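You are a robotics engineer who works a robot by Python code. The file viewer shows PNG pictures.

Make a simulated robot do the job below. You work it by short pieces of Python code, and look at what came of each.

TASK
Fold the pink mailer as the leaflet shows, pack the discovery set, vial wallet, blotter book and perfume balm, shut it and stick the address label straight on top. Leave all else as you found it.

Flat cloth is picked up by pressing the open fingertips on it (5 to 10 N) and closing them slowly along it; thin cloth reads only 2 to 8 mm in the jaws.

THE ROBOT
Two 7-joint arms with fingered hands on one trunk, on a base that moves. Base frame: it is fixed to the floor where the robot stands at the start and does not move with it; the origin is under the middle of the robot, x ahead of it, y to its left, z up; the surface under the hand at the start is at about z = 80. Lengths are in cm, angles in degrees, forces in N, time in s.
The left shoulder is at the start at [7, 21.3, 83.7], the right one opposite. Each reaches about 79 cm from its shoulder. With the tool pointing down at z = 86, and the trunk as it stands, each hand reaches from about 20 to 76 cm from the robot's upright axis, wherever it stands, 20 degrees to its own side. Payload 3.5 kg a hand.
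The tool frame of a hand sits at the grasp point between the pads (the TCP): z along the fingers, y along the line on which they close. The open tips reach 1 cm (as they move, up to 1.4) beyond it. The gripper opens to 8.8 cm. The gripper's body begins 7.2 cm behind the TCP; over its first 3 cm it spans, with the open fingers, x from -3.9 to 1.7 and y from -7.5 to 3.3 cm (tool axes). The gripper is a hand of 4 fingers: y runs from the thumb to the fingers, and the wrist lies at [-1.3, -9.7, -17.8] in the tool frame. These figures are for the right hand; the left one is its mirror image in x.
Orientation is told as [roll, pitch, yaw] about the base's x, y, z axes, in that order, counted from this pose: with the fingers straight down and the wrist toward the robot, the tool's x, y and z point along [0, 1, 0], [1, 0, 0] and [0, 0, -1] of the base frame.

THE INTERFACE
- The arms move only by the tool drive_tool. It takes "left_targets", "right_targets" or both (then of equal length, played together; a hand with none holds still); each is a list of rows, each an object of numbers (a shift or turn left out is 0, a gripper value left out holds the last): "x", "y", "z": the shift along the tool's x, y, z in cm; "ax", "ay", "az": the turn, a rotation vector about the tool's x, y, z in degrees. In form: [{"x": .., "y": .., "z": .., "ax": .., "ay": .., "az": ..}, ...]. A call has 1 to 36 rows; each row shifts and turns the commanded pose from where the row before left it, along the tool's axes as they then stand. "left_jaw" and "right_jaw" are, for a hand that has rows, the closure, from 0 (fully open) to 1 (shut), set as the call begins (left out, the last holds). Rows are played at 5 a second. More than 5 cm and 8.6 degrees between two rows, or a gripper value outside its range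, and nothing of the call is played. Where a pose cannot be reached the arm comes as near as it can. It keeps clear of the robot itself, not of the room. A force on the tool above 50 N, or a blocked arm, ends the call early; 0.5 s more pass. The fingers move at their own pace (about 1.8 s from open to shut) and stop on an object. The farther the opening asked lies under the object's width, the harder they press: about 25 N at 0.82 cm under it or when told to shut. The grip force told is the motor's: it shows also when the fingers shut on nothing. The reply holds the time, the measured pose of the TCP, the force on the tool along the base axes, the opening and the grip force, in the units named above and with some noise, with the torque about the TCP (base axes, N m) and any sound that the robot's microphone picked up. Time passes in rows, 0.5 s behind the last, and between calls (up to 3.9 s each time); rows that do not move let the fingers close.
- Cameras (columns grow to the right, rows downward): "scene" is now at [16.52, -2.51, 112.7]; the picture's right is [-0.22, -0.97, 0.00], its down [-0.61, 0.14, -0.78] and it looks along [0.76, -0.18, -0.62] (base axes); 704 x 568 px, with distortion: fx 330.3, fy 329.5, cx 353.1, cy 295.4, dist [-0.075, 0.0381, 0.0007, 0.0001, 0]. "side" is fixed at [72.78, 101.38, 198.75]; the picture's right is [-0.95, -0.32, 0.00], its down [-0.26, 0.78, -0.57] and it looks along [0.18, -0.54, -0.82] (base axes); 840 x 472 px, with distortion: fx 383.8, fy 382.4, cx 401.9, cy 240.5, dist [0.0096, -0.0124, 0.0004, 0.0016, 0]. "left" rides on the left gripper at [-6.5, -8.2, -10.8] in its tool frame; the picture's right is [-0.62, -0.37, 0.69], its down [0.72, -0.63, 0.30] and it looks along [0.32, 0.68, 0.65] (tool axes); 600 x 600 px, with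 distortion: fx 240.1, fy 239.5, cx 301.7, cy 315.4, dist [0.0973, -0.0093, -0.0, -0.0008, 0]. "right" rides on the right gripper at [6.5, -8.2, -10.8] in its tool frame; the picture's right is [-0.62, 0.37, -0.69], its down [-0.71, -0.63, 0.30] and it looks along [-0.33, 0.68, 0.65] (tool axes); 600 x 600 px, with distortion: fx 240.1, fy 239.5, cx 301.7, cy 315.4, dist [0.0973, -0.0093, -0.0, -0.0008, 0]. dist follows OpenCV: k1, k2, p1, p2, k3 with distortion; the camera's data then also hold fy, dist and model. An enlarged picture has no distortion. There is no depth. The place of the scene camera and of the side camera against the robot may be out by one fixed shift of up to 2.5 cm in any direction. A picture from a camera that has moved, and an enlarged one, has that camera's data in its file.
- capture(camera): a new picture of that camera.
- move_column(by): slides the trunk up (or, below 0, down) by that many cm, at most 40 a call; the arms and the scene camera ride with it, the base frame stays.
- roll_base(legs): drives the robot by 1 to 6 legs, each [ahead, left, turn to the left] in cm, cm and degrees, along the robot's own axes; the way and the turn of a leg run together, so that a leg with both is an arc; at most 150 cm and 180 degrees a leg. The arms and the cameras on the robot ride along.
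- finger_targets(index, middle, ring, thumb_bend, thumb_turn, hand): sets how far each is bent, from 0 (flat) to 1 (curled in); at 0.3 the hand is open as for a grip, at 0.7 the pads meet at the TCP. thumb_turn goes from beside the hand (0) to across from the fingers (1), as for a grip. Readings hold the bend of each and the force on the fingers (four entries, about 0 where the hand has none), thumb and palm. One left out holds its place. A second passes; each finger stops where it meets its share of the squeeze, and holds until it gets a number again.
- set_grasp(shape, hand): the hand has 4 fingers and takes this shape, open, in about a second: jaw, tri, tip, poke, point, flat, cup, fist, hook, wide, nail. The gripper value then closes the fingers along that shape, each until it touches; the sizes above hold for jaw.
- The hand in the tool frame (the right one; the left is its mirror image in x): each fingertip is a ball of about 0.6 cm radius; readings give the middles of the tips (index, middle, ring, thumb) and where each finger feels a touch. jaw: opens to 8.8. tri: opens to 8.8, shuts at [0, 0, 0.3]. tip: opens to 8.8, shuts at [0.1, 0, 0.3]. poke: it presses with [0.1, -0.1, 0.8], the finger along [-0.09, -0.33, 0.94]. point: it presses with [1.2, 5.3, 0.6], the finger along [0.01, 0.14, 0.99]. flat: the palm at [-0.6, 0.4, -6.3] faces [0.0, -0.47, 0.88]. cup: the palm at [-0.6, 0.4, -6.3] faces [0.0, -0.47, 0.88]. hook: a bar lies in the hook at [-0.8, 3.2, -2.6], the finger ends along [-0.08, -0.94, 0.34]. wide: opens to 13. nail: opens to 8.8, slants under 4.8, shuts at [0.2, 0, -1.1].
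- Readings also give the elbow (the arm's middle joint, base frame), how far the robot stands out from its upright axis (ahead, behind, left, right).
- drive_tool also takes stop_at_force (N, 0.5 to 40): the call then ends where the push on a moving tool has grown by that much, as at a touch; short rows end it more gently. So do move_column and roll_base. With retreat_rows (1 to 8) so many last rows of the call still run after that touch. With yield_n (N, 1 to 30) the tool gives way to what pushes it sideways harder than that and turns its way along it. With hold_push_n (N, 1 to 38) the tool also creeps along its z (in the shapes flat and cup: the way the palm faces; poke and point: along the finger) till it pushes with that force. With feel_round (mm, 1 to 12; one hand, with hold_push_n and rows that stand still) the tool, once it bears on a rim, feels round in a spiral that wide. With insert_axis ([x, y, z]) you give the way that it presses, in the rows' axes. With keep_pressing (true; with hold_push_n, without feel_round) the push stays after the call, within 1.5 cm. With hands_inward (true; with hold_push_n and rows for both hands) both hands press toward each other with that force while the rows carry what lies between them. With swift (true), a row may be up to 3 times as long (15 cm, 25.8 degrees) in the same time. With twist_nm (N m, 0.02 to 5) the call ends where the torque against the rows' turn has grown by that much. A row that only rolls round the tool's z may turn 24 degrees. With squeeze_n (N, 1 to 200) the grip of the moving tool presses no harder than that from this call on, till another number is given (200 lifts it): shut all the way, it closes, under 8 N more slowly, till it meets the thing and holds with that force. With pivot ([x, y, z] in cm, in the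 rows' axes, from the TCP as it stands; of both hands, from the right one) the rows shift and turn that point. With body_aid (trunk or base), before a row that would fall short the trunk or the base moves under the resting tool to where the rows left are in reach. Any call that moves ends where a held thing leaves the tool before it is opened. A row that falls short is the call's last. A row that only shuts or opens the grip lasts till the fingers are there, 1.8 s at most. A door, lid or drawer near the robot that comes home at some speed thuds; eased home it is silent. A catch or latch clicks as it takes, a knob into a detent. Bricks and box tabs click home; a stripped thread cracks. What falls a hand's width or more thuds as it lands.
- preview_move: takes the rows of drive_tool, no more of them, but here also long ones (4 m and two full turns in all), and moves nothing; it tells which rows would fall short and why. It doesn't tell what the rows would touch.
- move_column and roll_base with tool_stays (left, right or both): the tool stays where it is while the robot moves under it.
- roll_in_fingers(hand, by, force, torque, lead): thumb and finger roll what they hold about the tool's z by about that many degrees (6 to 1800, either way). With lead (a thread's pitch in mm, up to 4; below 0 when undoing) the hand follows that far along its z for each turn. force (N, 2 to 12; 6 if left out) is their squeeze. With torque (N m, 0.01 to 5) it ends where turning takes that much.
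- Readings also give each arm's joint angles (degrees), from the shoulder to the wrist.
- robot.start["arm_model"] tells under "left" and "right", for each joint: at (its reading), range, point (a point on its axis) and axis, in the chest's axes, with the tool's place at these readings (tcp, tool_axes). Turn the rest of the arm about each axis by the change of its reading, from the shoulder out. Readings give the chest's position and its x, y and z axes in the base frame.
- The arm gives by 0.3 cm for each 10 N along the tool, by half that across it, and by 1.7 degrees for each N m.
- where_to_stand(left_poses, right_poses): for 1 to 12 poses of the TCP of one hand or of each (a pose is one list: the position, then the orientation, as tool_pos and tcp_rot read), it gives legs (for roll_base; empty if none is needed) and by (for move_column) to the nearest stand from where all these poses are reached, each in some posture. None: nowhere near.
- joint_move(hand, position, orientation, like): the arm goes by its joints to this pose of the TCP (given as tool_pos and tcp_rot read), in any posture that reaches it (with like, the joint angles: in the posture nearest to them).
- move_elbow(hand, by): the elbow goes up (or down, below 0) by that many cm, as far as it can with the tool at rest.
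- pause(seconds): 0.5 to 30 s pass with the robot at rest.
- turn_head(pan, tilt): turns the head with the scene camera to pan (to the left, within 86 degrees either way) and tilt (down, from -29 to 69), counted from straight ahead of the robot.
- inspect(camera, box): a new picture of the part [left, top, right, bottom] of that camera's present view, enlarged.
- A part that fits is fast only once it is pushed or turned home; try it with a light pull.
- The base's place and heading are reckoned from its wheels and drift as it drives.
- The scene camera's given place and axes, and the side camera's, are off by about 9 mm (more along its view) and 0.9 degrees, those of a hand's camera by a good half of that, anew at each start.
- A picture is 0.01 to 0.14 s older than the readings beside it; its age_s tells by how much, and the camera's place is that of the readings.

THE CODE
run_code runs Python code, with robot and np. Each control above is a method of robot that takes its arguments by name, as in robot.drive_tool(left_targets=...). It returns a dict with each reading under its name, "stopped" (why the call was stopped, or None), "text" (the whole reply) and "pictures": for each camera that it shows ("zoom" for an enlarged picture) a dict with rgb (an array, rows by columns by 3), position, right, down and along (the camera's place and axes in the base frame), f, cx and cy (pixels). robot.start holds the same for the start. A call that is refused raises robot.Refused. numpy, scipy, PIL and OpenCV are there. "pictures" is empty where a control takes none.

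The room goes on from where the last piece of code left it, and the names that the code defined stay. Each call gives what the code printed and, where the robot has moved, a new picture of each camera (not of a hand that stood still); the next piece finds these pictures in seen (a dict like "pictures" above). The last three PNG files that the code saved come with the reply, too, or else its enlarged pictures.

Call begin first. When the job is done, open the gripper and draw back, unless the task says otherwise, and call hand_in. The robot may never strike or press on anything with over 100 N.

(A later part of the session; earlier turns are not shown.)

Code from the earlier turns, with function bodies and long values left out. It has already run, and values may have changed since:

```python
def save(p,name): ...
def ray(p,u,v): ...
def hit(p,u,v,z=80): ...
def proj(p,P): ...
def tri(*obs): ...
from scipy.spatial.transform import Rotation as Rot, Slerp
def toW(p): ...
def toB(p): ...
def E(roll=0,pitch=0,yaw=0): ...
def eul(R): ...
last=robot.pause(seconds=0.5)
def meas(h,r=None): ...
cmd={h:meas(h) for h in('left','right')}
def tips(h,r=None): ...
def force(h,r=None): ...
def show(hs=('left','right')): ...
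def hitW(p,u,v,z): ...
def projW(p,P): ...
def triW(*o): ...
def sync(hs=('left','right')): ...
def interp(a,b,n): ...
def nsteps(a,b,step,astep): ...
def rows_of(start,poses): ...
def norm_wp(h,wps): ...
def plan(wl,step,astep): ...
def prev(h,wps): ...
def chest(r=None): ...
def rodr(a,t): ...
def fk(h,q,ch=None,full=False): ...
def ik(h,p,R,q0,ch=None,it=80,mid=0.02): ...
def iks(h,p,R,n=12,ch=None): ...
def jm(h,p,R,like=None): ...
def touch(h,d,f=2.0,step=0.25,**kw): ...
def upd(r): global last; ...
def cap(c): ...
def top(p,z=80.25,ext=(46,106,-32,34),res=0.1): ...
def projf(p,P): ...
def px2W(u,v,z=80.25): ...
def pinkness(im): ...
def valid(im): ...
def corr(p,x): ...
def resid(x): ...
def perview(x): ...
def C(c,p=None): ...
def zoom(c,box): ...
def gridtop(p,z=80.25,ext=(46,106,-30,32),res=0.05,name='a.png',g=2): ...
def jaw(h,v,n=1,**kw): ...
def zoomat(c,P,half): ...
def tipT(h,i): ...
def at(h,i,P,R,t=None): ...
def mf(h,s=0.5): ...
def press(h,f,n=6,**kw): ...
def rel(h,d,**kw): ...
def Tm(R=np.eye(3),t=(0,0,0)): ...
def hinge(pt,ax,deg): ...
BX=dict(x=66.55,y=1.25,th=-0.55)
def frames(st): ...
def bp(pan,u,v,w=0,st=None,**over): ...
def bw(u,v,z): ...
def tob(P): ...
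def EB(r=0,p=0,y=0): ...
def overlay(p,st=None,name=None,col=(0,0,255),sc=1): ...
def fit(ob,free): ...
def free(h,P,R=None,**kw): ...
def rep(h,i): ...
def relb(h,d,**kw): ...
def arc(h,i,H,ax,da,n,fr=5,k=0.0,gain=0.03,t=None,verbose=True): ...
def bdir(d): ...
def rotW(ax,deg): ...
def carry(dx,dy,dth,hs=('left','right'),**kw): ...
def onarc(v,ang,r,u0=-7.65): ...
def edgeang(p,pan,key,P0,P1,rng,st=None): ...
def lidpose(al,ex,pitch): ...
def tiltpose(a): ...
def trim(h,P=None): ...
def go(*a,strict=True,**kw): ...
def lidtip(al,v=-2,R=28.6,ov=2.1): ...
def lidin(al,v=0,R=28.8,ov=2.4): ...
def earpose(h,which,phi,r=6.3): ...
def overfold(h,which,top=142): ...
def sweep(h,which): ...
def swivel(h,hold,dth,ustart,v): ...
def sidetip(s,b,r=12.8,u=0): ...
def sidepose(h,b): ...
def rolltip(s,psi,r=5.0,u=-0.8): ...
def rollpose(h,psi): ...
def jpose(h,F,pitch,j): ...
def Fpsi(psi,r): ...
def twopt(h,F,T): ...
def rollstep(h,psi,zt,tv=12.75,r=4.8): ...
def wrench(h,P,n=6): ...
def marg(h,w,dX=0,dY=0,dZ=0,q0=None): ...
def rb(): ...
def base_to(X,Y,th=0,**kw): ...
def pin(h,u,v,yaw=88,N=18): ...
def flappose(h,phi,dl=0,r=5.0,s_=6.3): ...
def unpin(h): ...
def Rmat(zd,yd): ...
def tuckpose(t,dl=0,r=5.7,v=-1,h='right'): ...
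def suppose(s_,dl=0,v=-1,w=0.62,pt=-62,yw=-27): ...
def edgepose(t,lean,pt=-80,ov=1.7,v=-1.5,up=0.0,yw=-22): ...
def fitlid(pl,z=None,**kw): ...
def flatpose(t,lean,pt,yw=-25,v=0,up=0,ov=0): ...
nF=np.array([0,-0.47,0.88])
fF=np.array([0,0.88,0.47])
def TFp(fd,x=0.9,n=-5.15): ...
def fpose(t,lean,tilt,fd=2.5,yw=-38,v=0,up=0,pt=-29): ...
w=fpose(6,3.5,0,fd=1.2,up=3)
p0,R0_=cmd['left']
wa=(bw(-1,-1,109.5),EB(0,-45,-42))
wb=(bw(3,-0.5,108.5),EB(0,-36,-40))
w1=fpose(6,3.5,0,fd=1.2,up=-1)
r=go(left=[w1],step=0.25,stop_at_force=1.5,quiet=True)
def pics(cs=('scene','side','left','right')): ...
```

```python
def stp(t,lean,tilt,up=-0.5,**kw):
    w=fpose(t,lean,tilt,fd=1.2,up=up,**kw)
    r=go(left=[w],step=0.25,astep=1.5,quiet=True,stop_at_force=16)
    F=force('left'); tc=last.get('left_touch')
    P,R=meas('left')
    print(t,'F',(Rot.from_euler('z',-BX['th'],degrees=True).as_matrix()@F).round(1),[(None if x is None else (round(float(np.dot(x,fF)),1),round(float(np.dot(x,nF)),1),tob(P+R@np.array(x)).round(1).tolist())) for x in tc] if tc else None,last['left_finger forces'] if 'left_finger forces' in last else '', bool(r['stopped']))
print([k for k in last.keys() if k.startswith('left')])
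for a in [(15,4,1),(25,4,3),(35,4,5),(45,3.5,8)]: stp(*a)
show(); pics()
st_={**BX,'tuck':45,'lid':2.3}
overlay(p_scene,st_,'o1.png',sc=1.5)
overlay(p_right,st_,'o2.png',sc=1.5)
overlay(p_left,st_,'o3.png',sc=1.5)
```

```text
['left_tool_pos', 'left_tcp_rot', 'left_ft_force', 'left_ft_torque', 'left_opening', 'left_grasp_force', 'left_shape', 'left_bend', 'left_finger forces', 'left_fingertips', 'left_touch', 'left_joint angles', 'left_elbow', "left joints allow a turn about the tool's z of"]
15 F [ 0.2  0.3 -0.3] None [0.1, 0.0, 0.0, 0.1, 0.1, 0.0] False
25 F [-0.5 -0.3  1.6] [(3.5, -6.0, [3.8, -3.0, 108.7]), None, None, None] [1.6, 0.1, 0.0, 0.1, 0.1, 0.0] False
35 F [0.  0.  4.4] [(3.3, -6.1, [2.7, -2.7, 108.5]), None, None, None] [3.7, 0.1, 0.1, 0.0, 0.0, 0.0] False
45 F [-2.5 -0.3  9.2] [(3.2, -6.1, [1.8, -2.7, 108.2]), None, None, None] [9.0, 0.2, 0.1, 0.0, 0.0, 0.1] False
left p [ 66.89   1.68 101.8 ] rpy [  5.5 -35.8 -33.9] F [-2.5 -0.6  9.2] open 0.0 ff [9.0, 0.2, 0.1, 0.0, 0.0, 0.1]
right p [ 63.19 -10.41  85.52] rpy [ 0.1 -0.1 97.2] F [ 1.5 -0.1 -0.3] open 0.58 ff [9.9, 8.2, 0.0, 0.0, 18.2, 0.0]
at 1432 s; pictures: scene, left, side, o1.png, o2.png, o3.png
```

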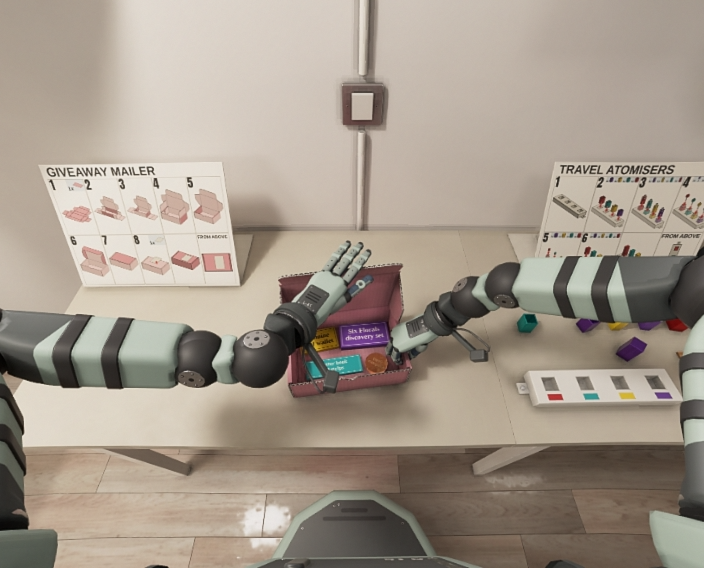

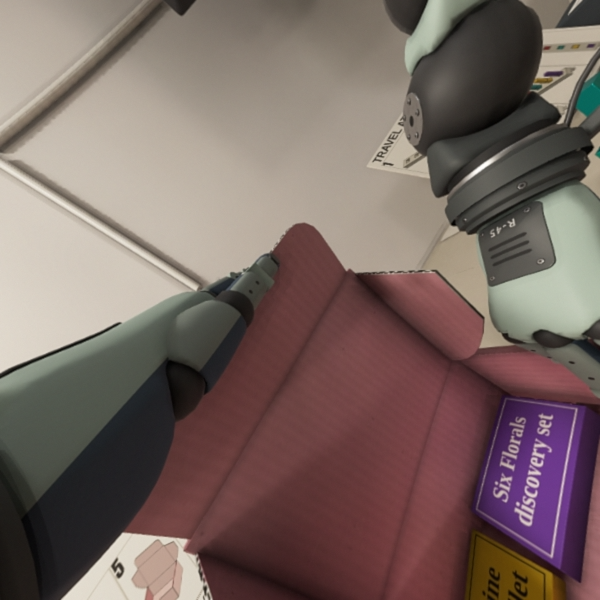

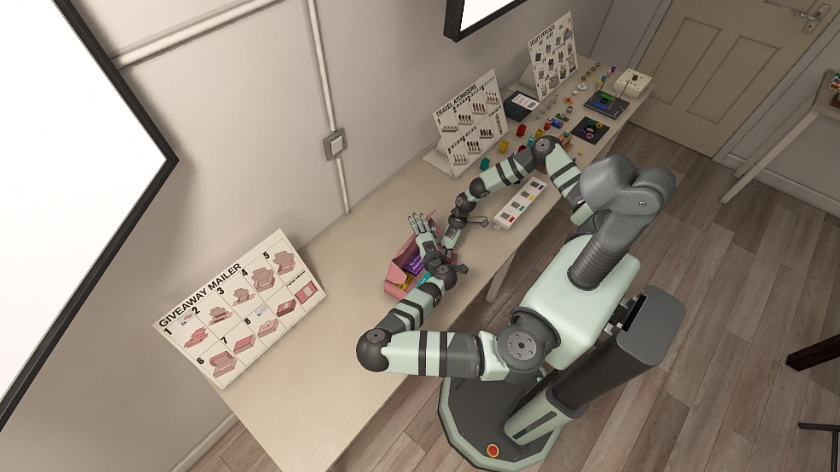

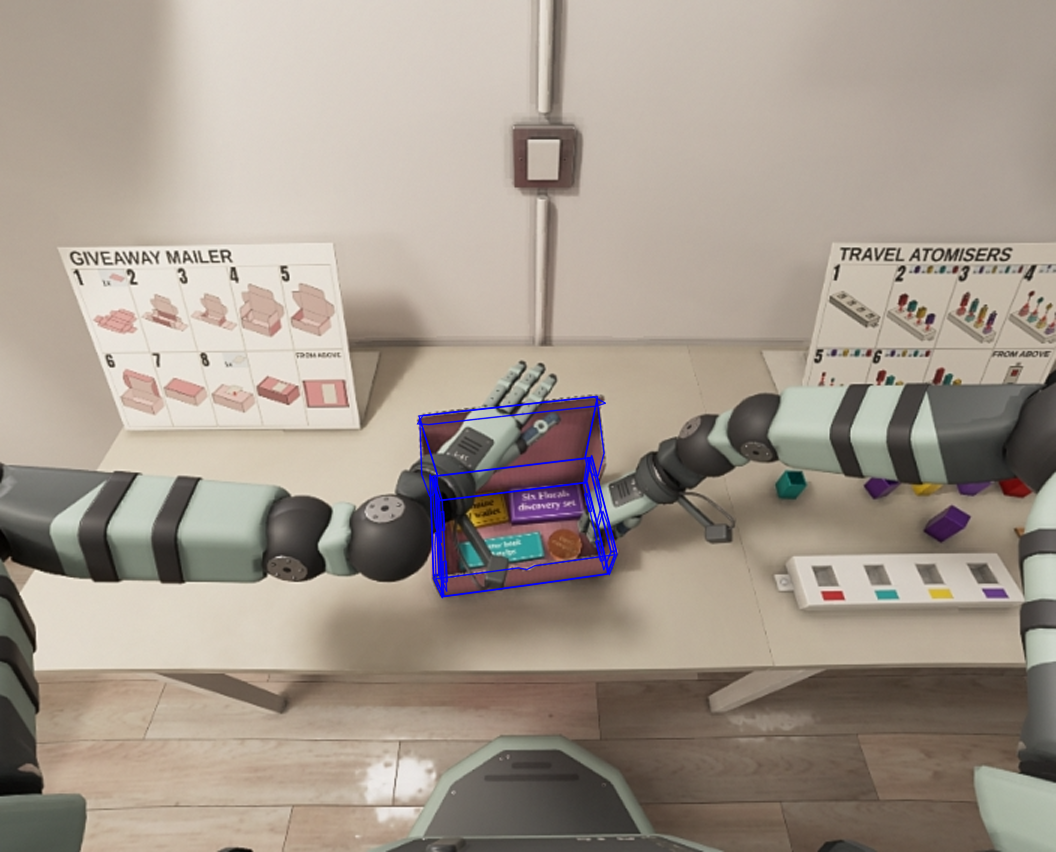

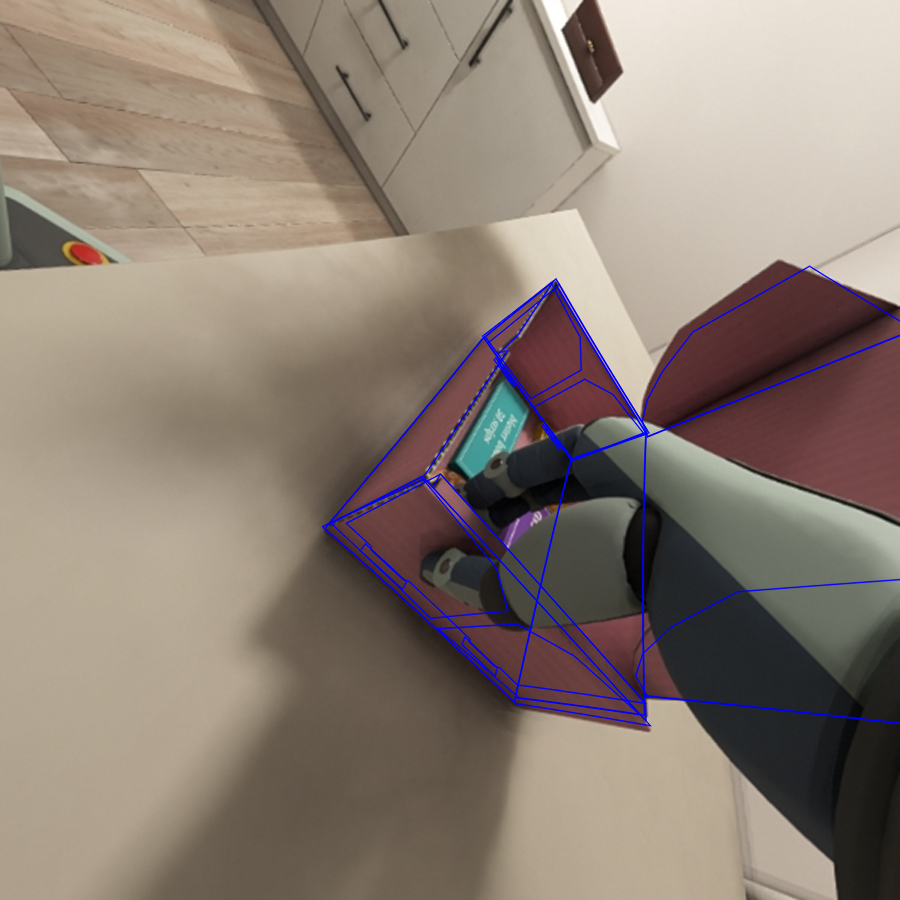

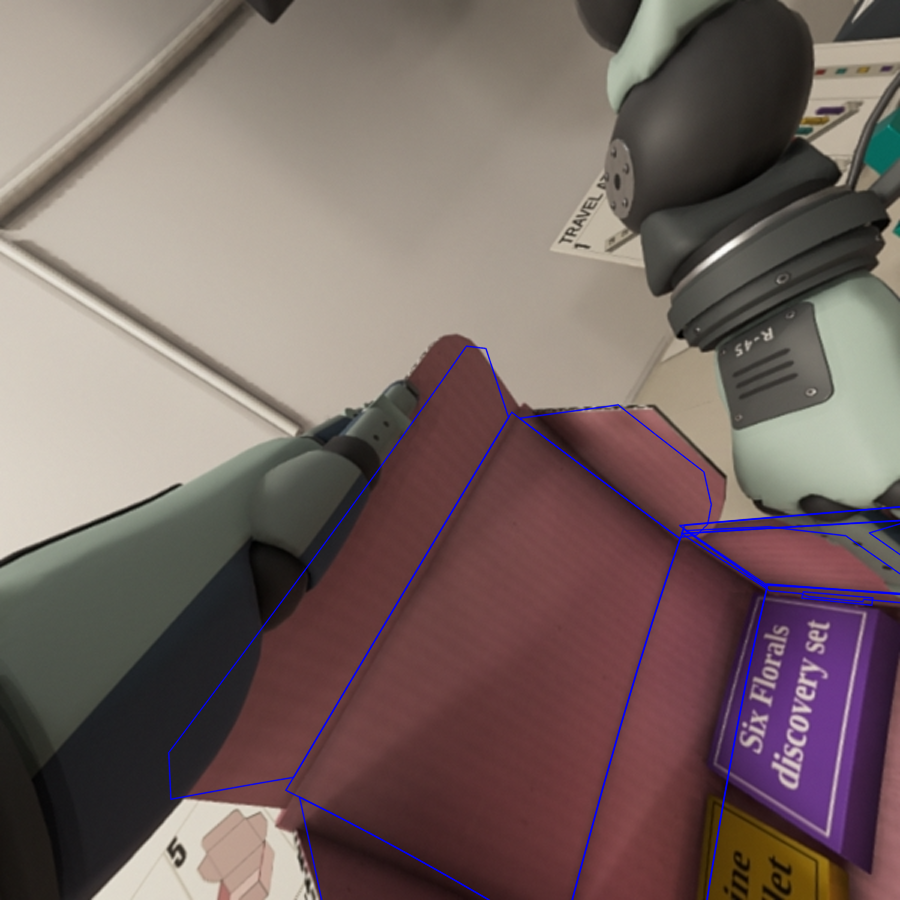

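```python
for a in [(50,3,10),(60,2,12),(70,1.5,15)]: stp(*a,up=-1.0)
show(); pics()
st_={**BX,'tuck':68,'lid':1.5}
overlay(p_scene,st_,'o1.png',sc=1.5)
overlay(p_right,st_,'o2.png',sc=1.5)
overlay(p_left,st_,'o3.png',sc=1.5)
```

```text
50 F [-2.8  0.4  9.4] [(3.1, -6.1, [1.6, -2.6, 107.2]), None, None, None] [9.5, 0.0, 0.0, 0.1, 0.0, 0.1] False
60 F [-1.5  0.7  4.4] [(3.0, -5.8, [1.4, -2.6, 105.7]), None, None, None] [4.5, 0.0, 0.1, 0.0, 0.0, 0.1] False
70 F [-2.2 -0.5  4.7] [(3.1, -6.1, [1.0, -2.8, 105.1]), (1.5, -6.2, [0.9, -0.3, 105.2]), (0.2, -6.2, [1.0, 1.8, 105.2]), None] [3.7, 0.4, 0.4, 0.0, 0.0, 0.0] False
left p [66.99  1.64 98.71] rpy [ 11.8 -40.6 -37.6] F [-2.2 -0.8  4.7] open 8.07 ff [3.7, 0.4, 0.4, 0.0, 0.0, 0.0]
right p [ 63.15 -10.42  85.51] rpy [ 0.1 -0.2 97.4] F [-0.4 -0.1  0.4] open 0.58 ff [9.7, 8.2, 0.0, 0.0, 17.9, 0.1]
at 1437 s; pictures: scene, left, side, o1.png, o2.png, o3.png
```

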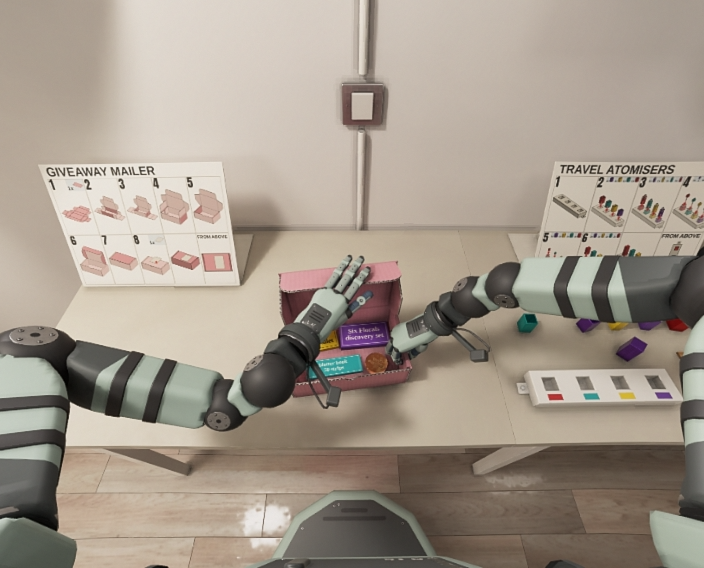

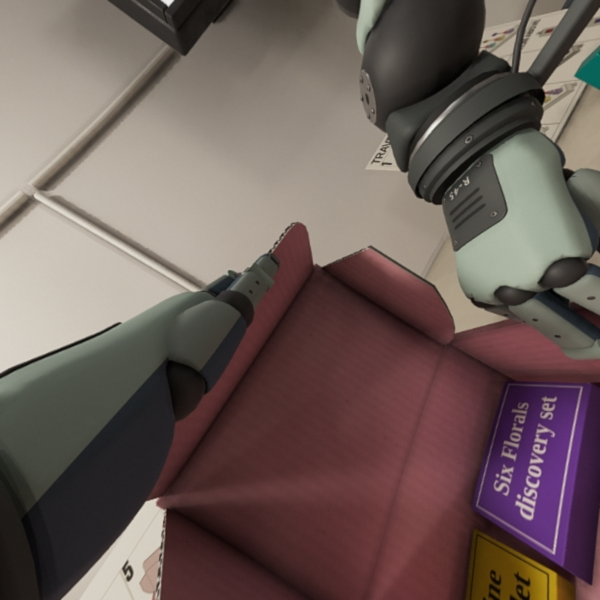

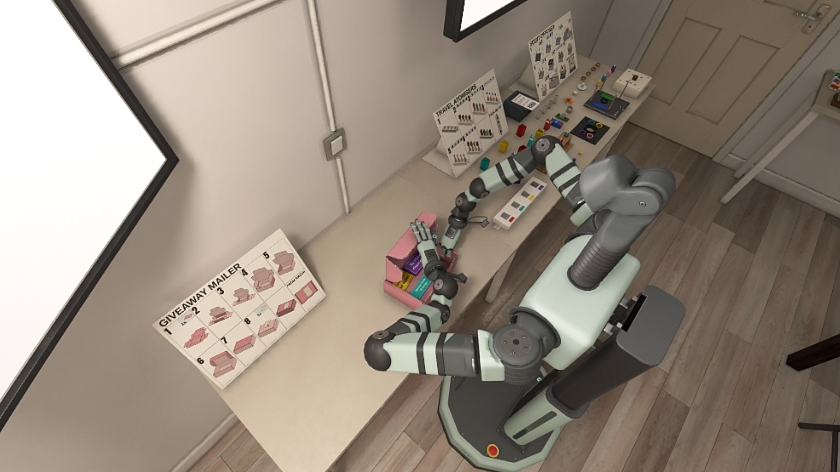

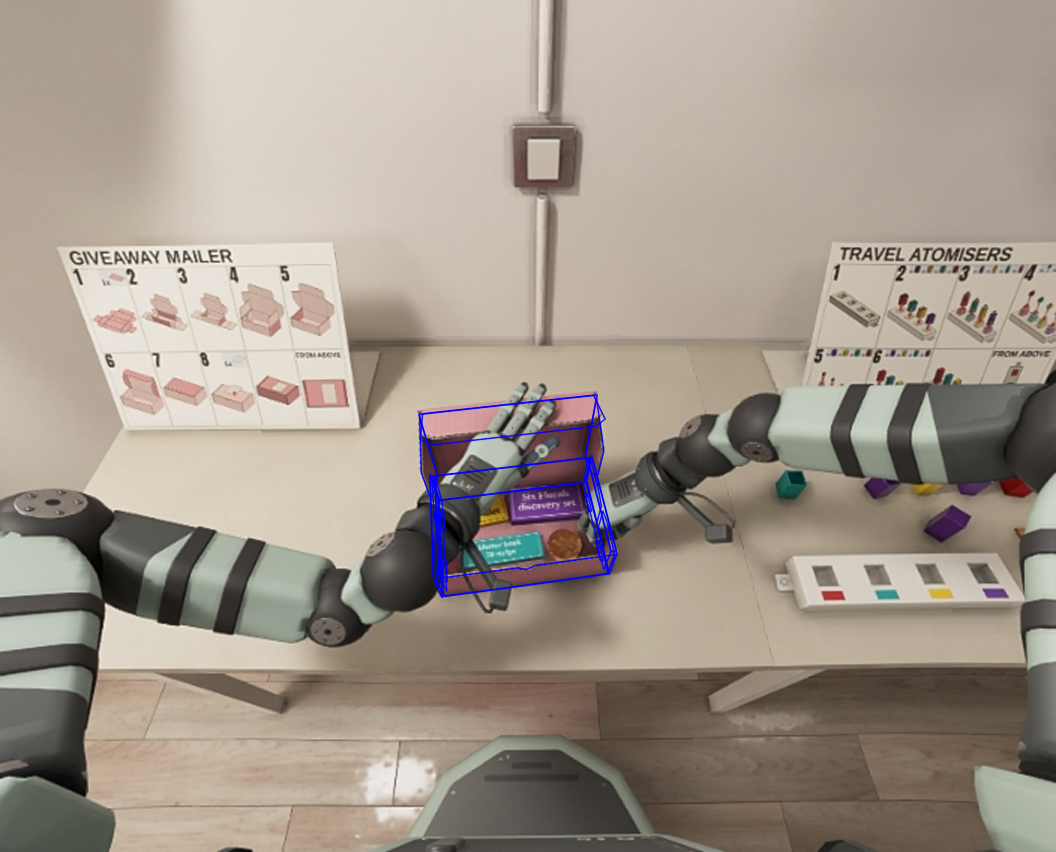

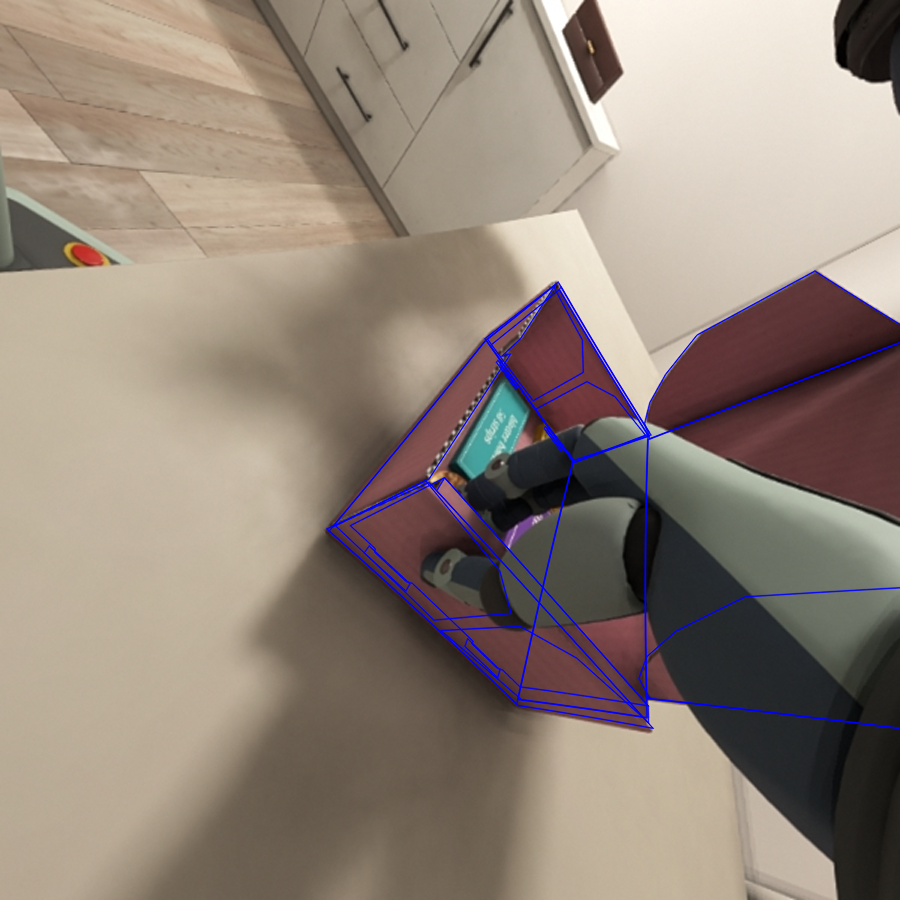

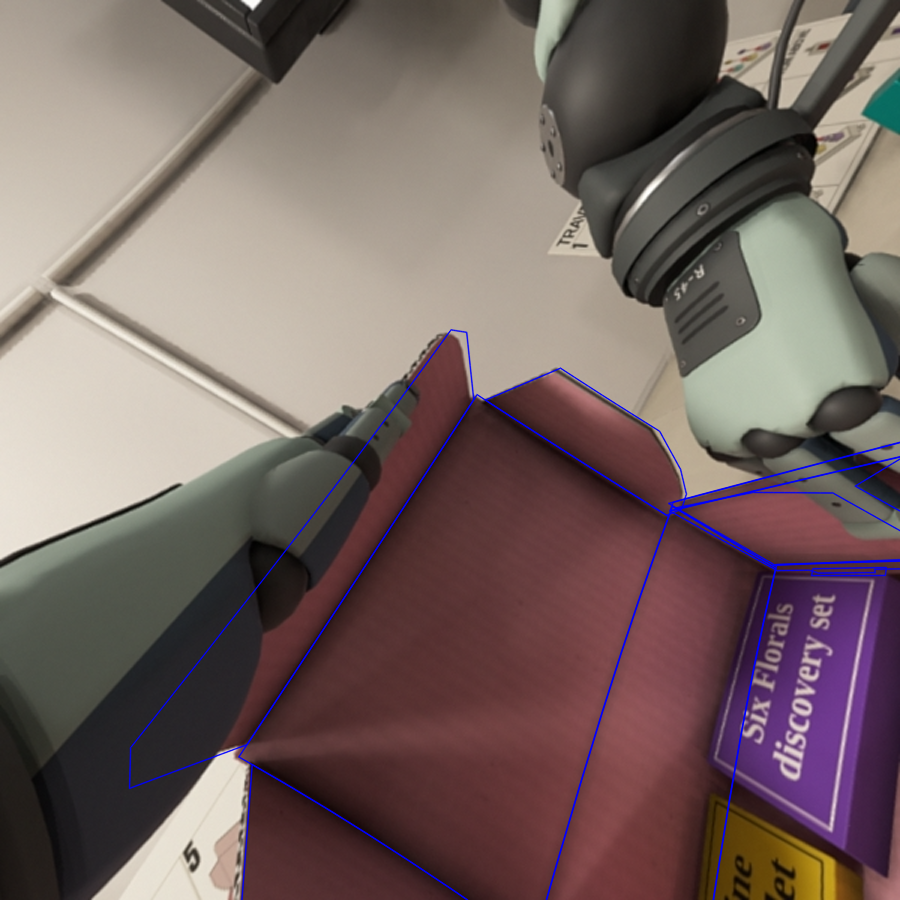

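```python
for a in [(80,1.5,17),(90,1.5,20),(100,1.5,23),(108,1.5,26)]: stp(*a,up=-1.1)
show(); pics()
st_={**BX,'tuck':106,'lid':0.5}
overlay(p_scene,st_,'o1.png',sc=1.5)
overlay(p_right,st_,'o2.png',sc=1.5)
overlay(p_left,st_,'o3.png',sc=1.5)
```

```text
80 F [-1.8 -0.8  3.8] [(3.0, -5.7, [0.7, -2.7, 103.3]), None, None, None] [3.9, 0.0, 0.1, 0.1, 0.0, 0.0] False
90 F [-1.3  1.3  2.3] [(5.9, -5.3, [2.9, -4.5, 102.5]), (1.5, -6.3, [0.4, -0.2, 102.7]), (0.1, -6.3, [0.3, 2.0, 102.7]), None] [0.8, 1.3, 1.1, 0.0, 0.1, 0.0] False
100 F [-1.7 -0.1  4.3] [(4.5, -5.5, [1.9, -3.8, 101.3]), None, None, None] [3.5, 0.1, 0.0, 0.0, 0.1, 0.1] False
108 F [-1.8 -1.5  5.8] [(6.0, -5.4, [3.2, -4.4, 101.1]), (7.1, -5.2, [5.1, -3.6, 101.8]), (6.2, -5.1, [5.5, -1.6, 102.0]), None] [4.4, 0.4, 0.3, 0.0, 0.1, 0.0] False
left p [68.04  1.91 94.37] rpy [ 23.8 -48.1 -46. ] F [-1.6 -1.7  5.8] open 8.03 ff [4.4, 0.4, 0.3, 0.0, 0.1, 0.0]
right p [ 63.19 -10.56  85.49] rpy [ 0.1 -0.2 97.2] F [3.3 2.1 0.3] open 0.4 ff [11.8, 8.2, 0.1, 0.0, 18.0, 0.0]
at 1443 s; pictures: scene, left, side, o1.png, o2.png, o3.png
```

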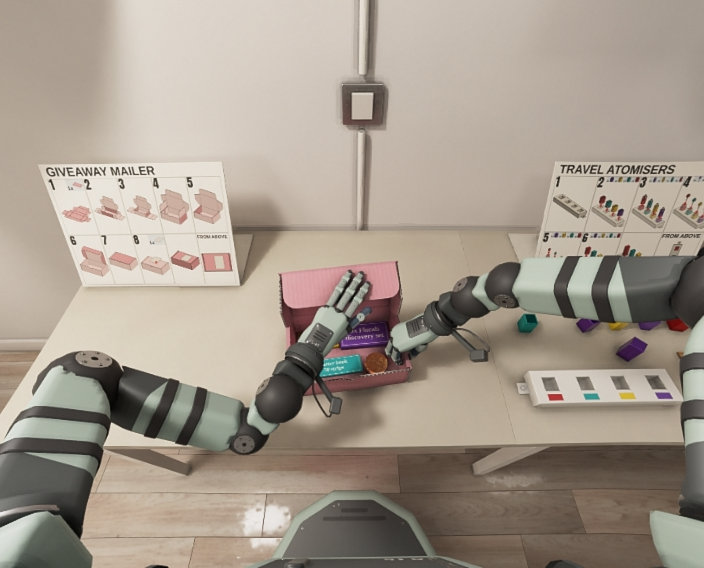

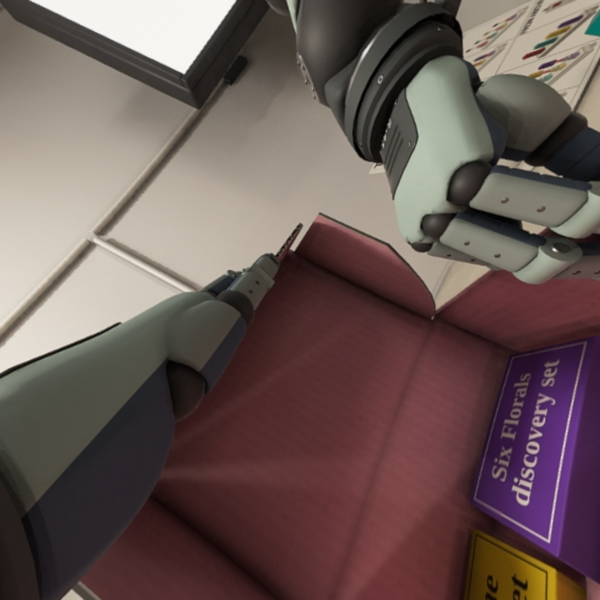

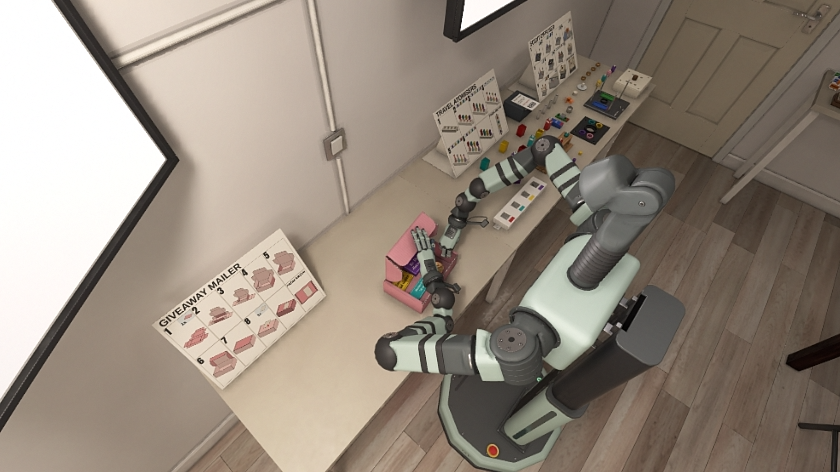

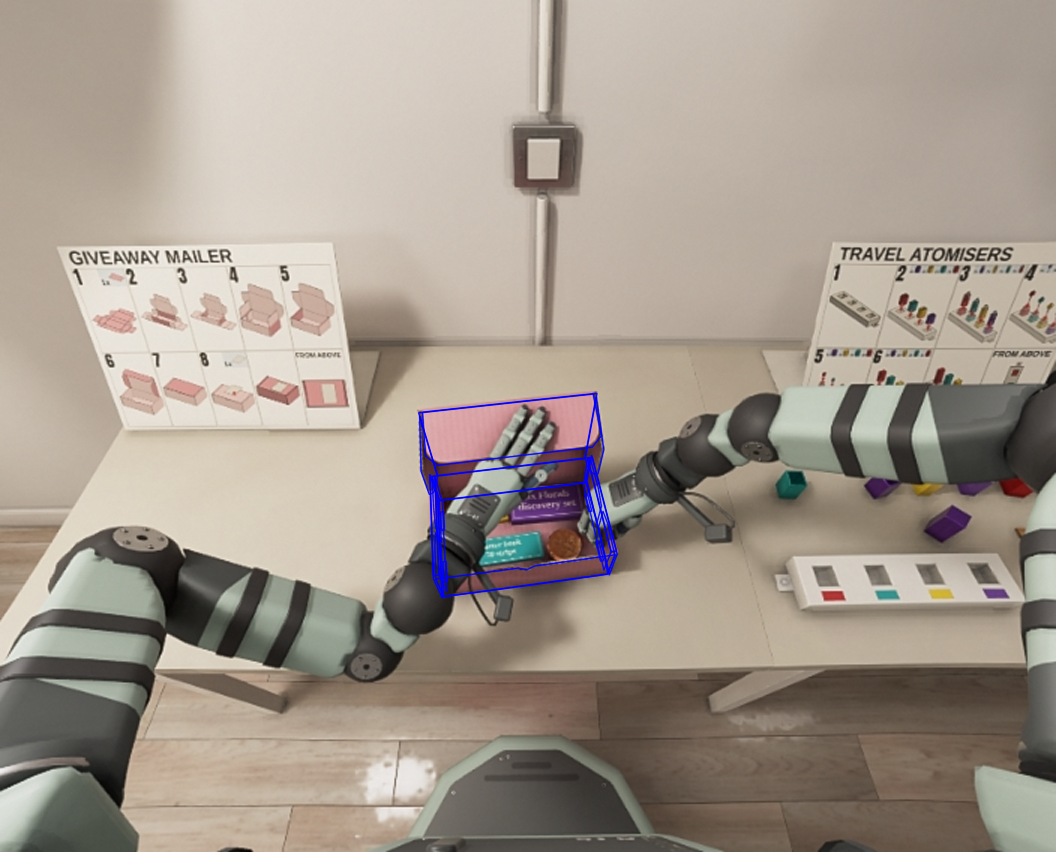

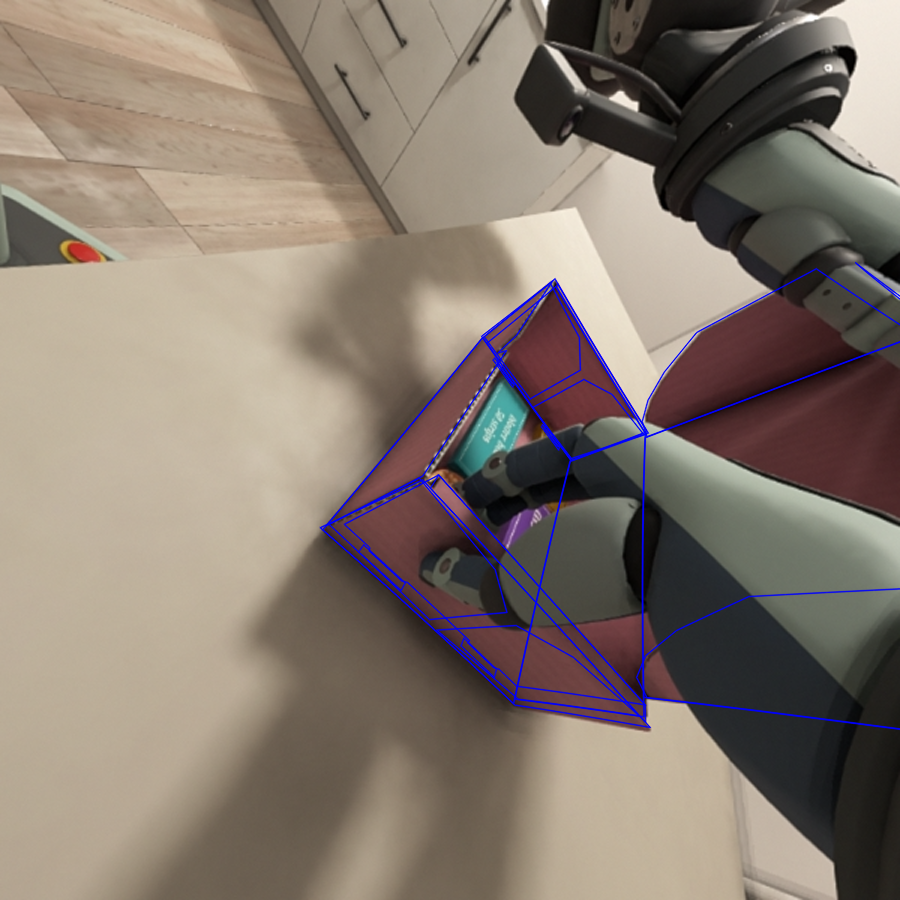

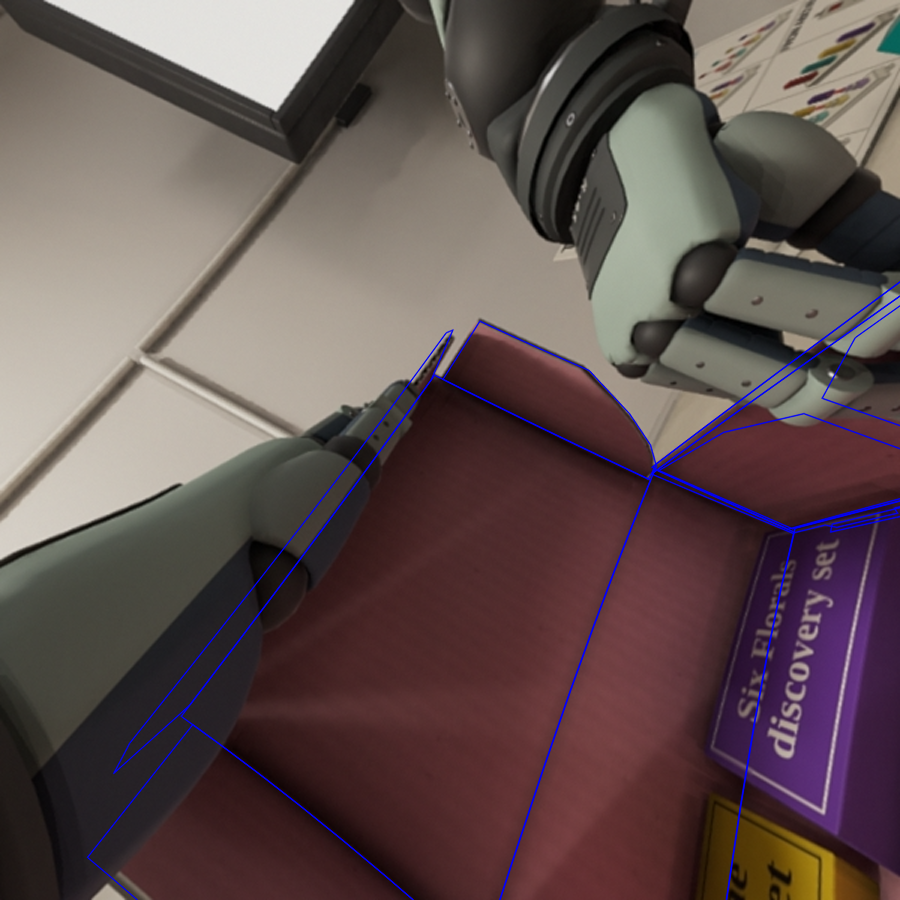

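```python
go(left=[fpose(t,1.5,ti,fd=1.2,up=u) for t,ti,u in [(95,20,-0.9),(80,14,-0.8),(65,9,-0.5),(55,5,0.5)]],step=0.4,astep=2,quiet=True)
show(); print(last.get('left_touch')); pics()
st_={**BX,'tuck':70,'lid':1.5}
overlay(p_scene,st_,'o1.png',sc=1.5)
overlay(p_right,st_,'o2.png',sc=1.5)
overlay(p_left,st_,'o3.png',sc=1.5)
```

```text
left p [ 66.4    1.59 101.54] rpy [  3.5 -32.8 -32.4] F [-0.7 -0.3  0.9] open 8.03 ff [0.0, 0.0, 0.0, 0.0, 0.0, 0.1]
right p [ 63.16 -10.57  85.48] rpy [ 0.2 -0.1 97.4] F [1.1 1.  0.3] open 0.53 ff [10.9, 7.8, 0.0, 0.0, 18.6, 0.0]
None
at 1448 s; pictures: scene, left, side, o1.png, o2.png, o3.png
```

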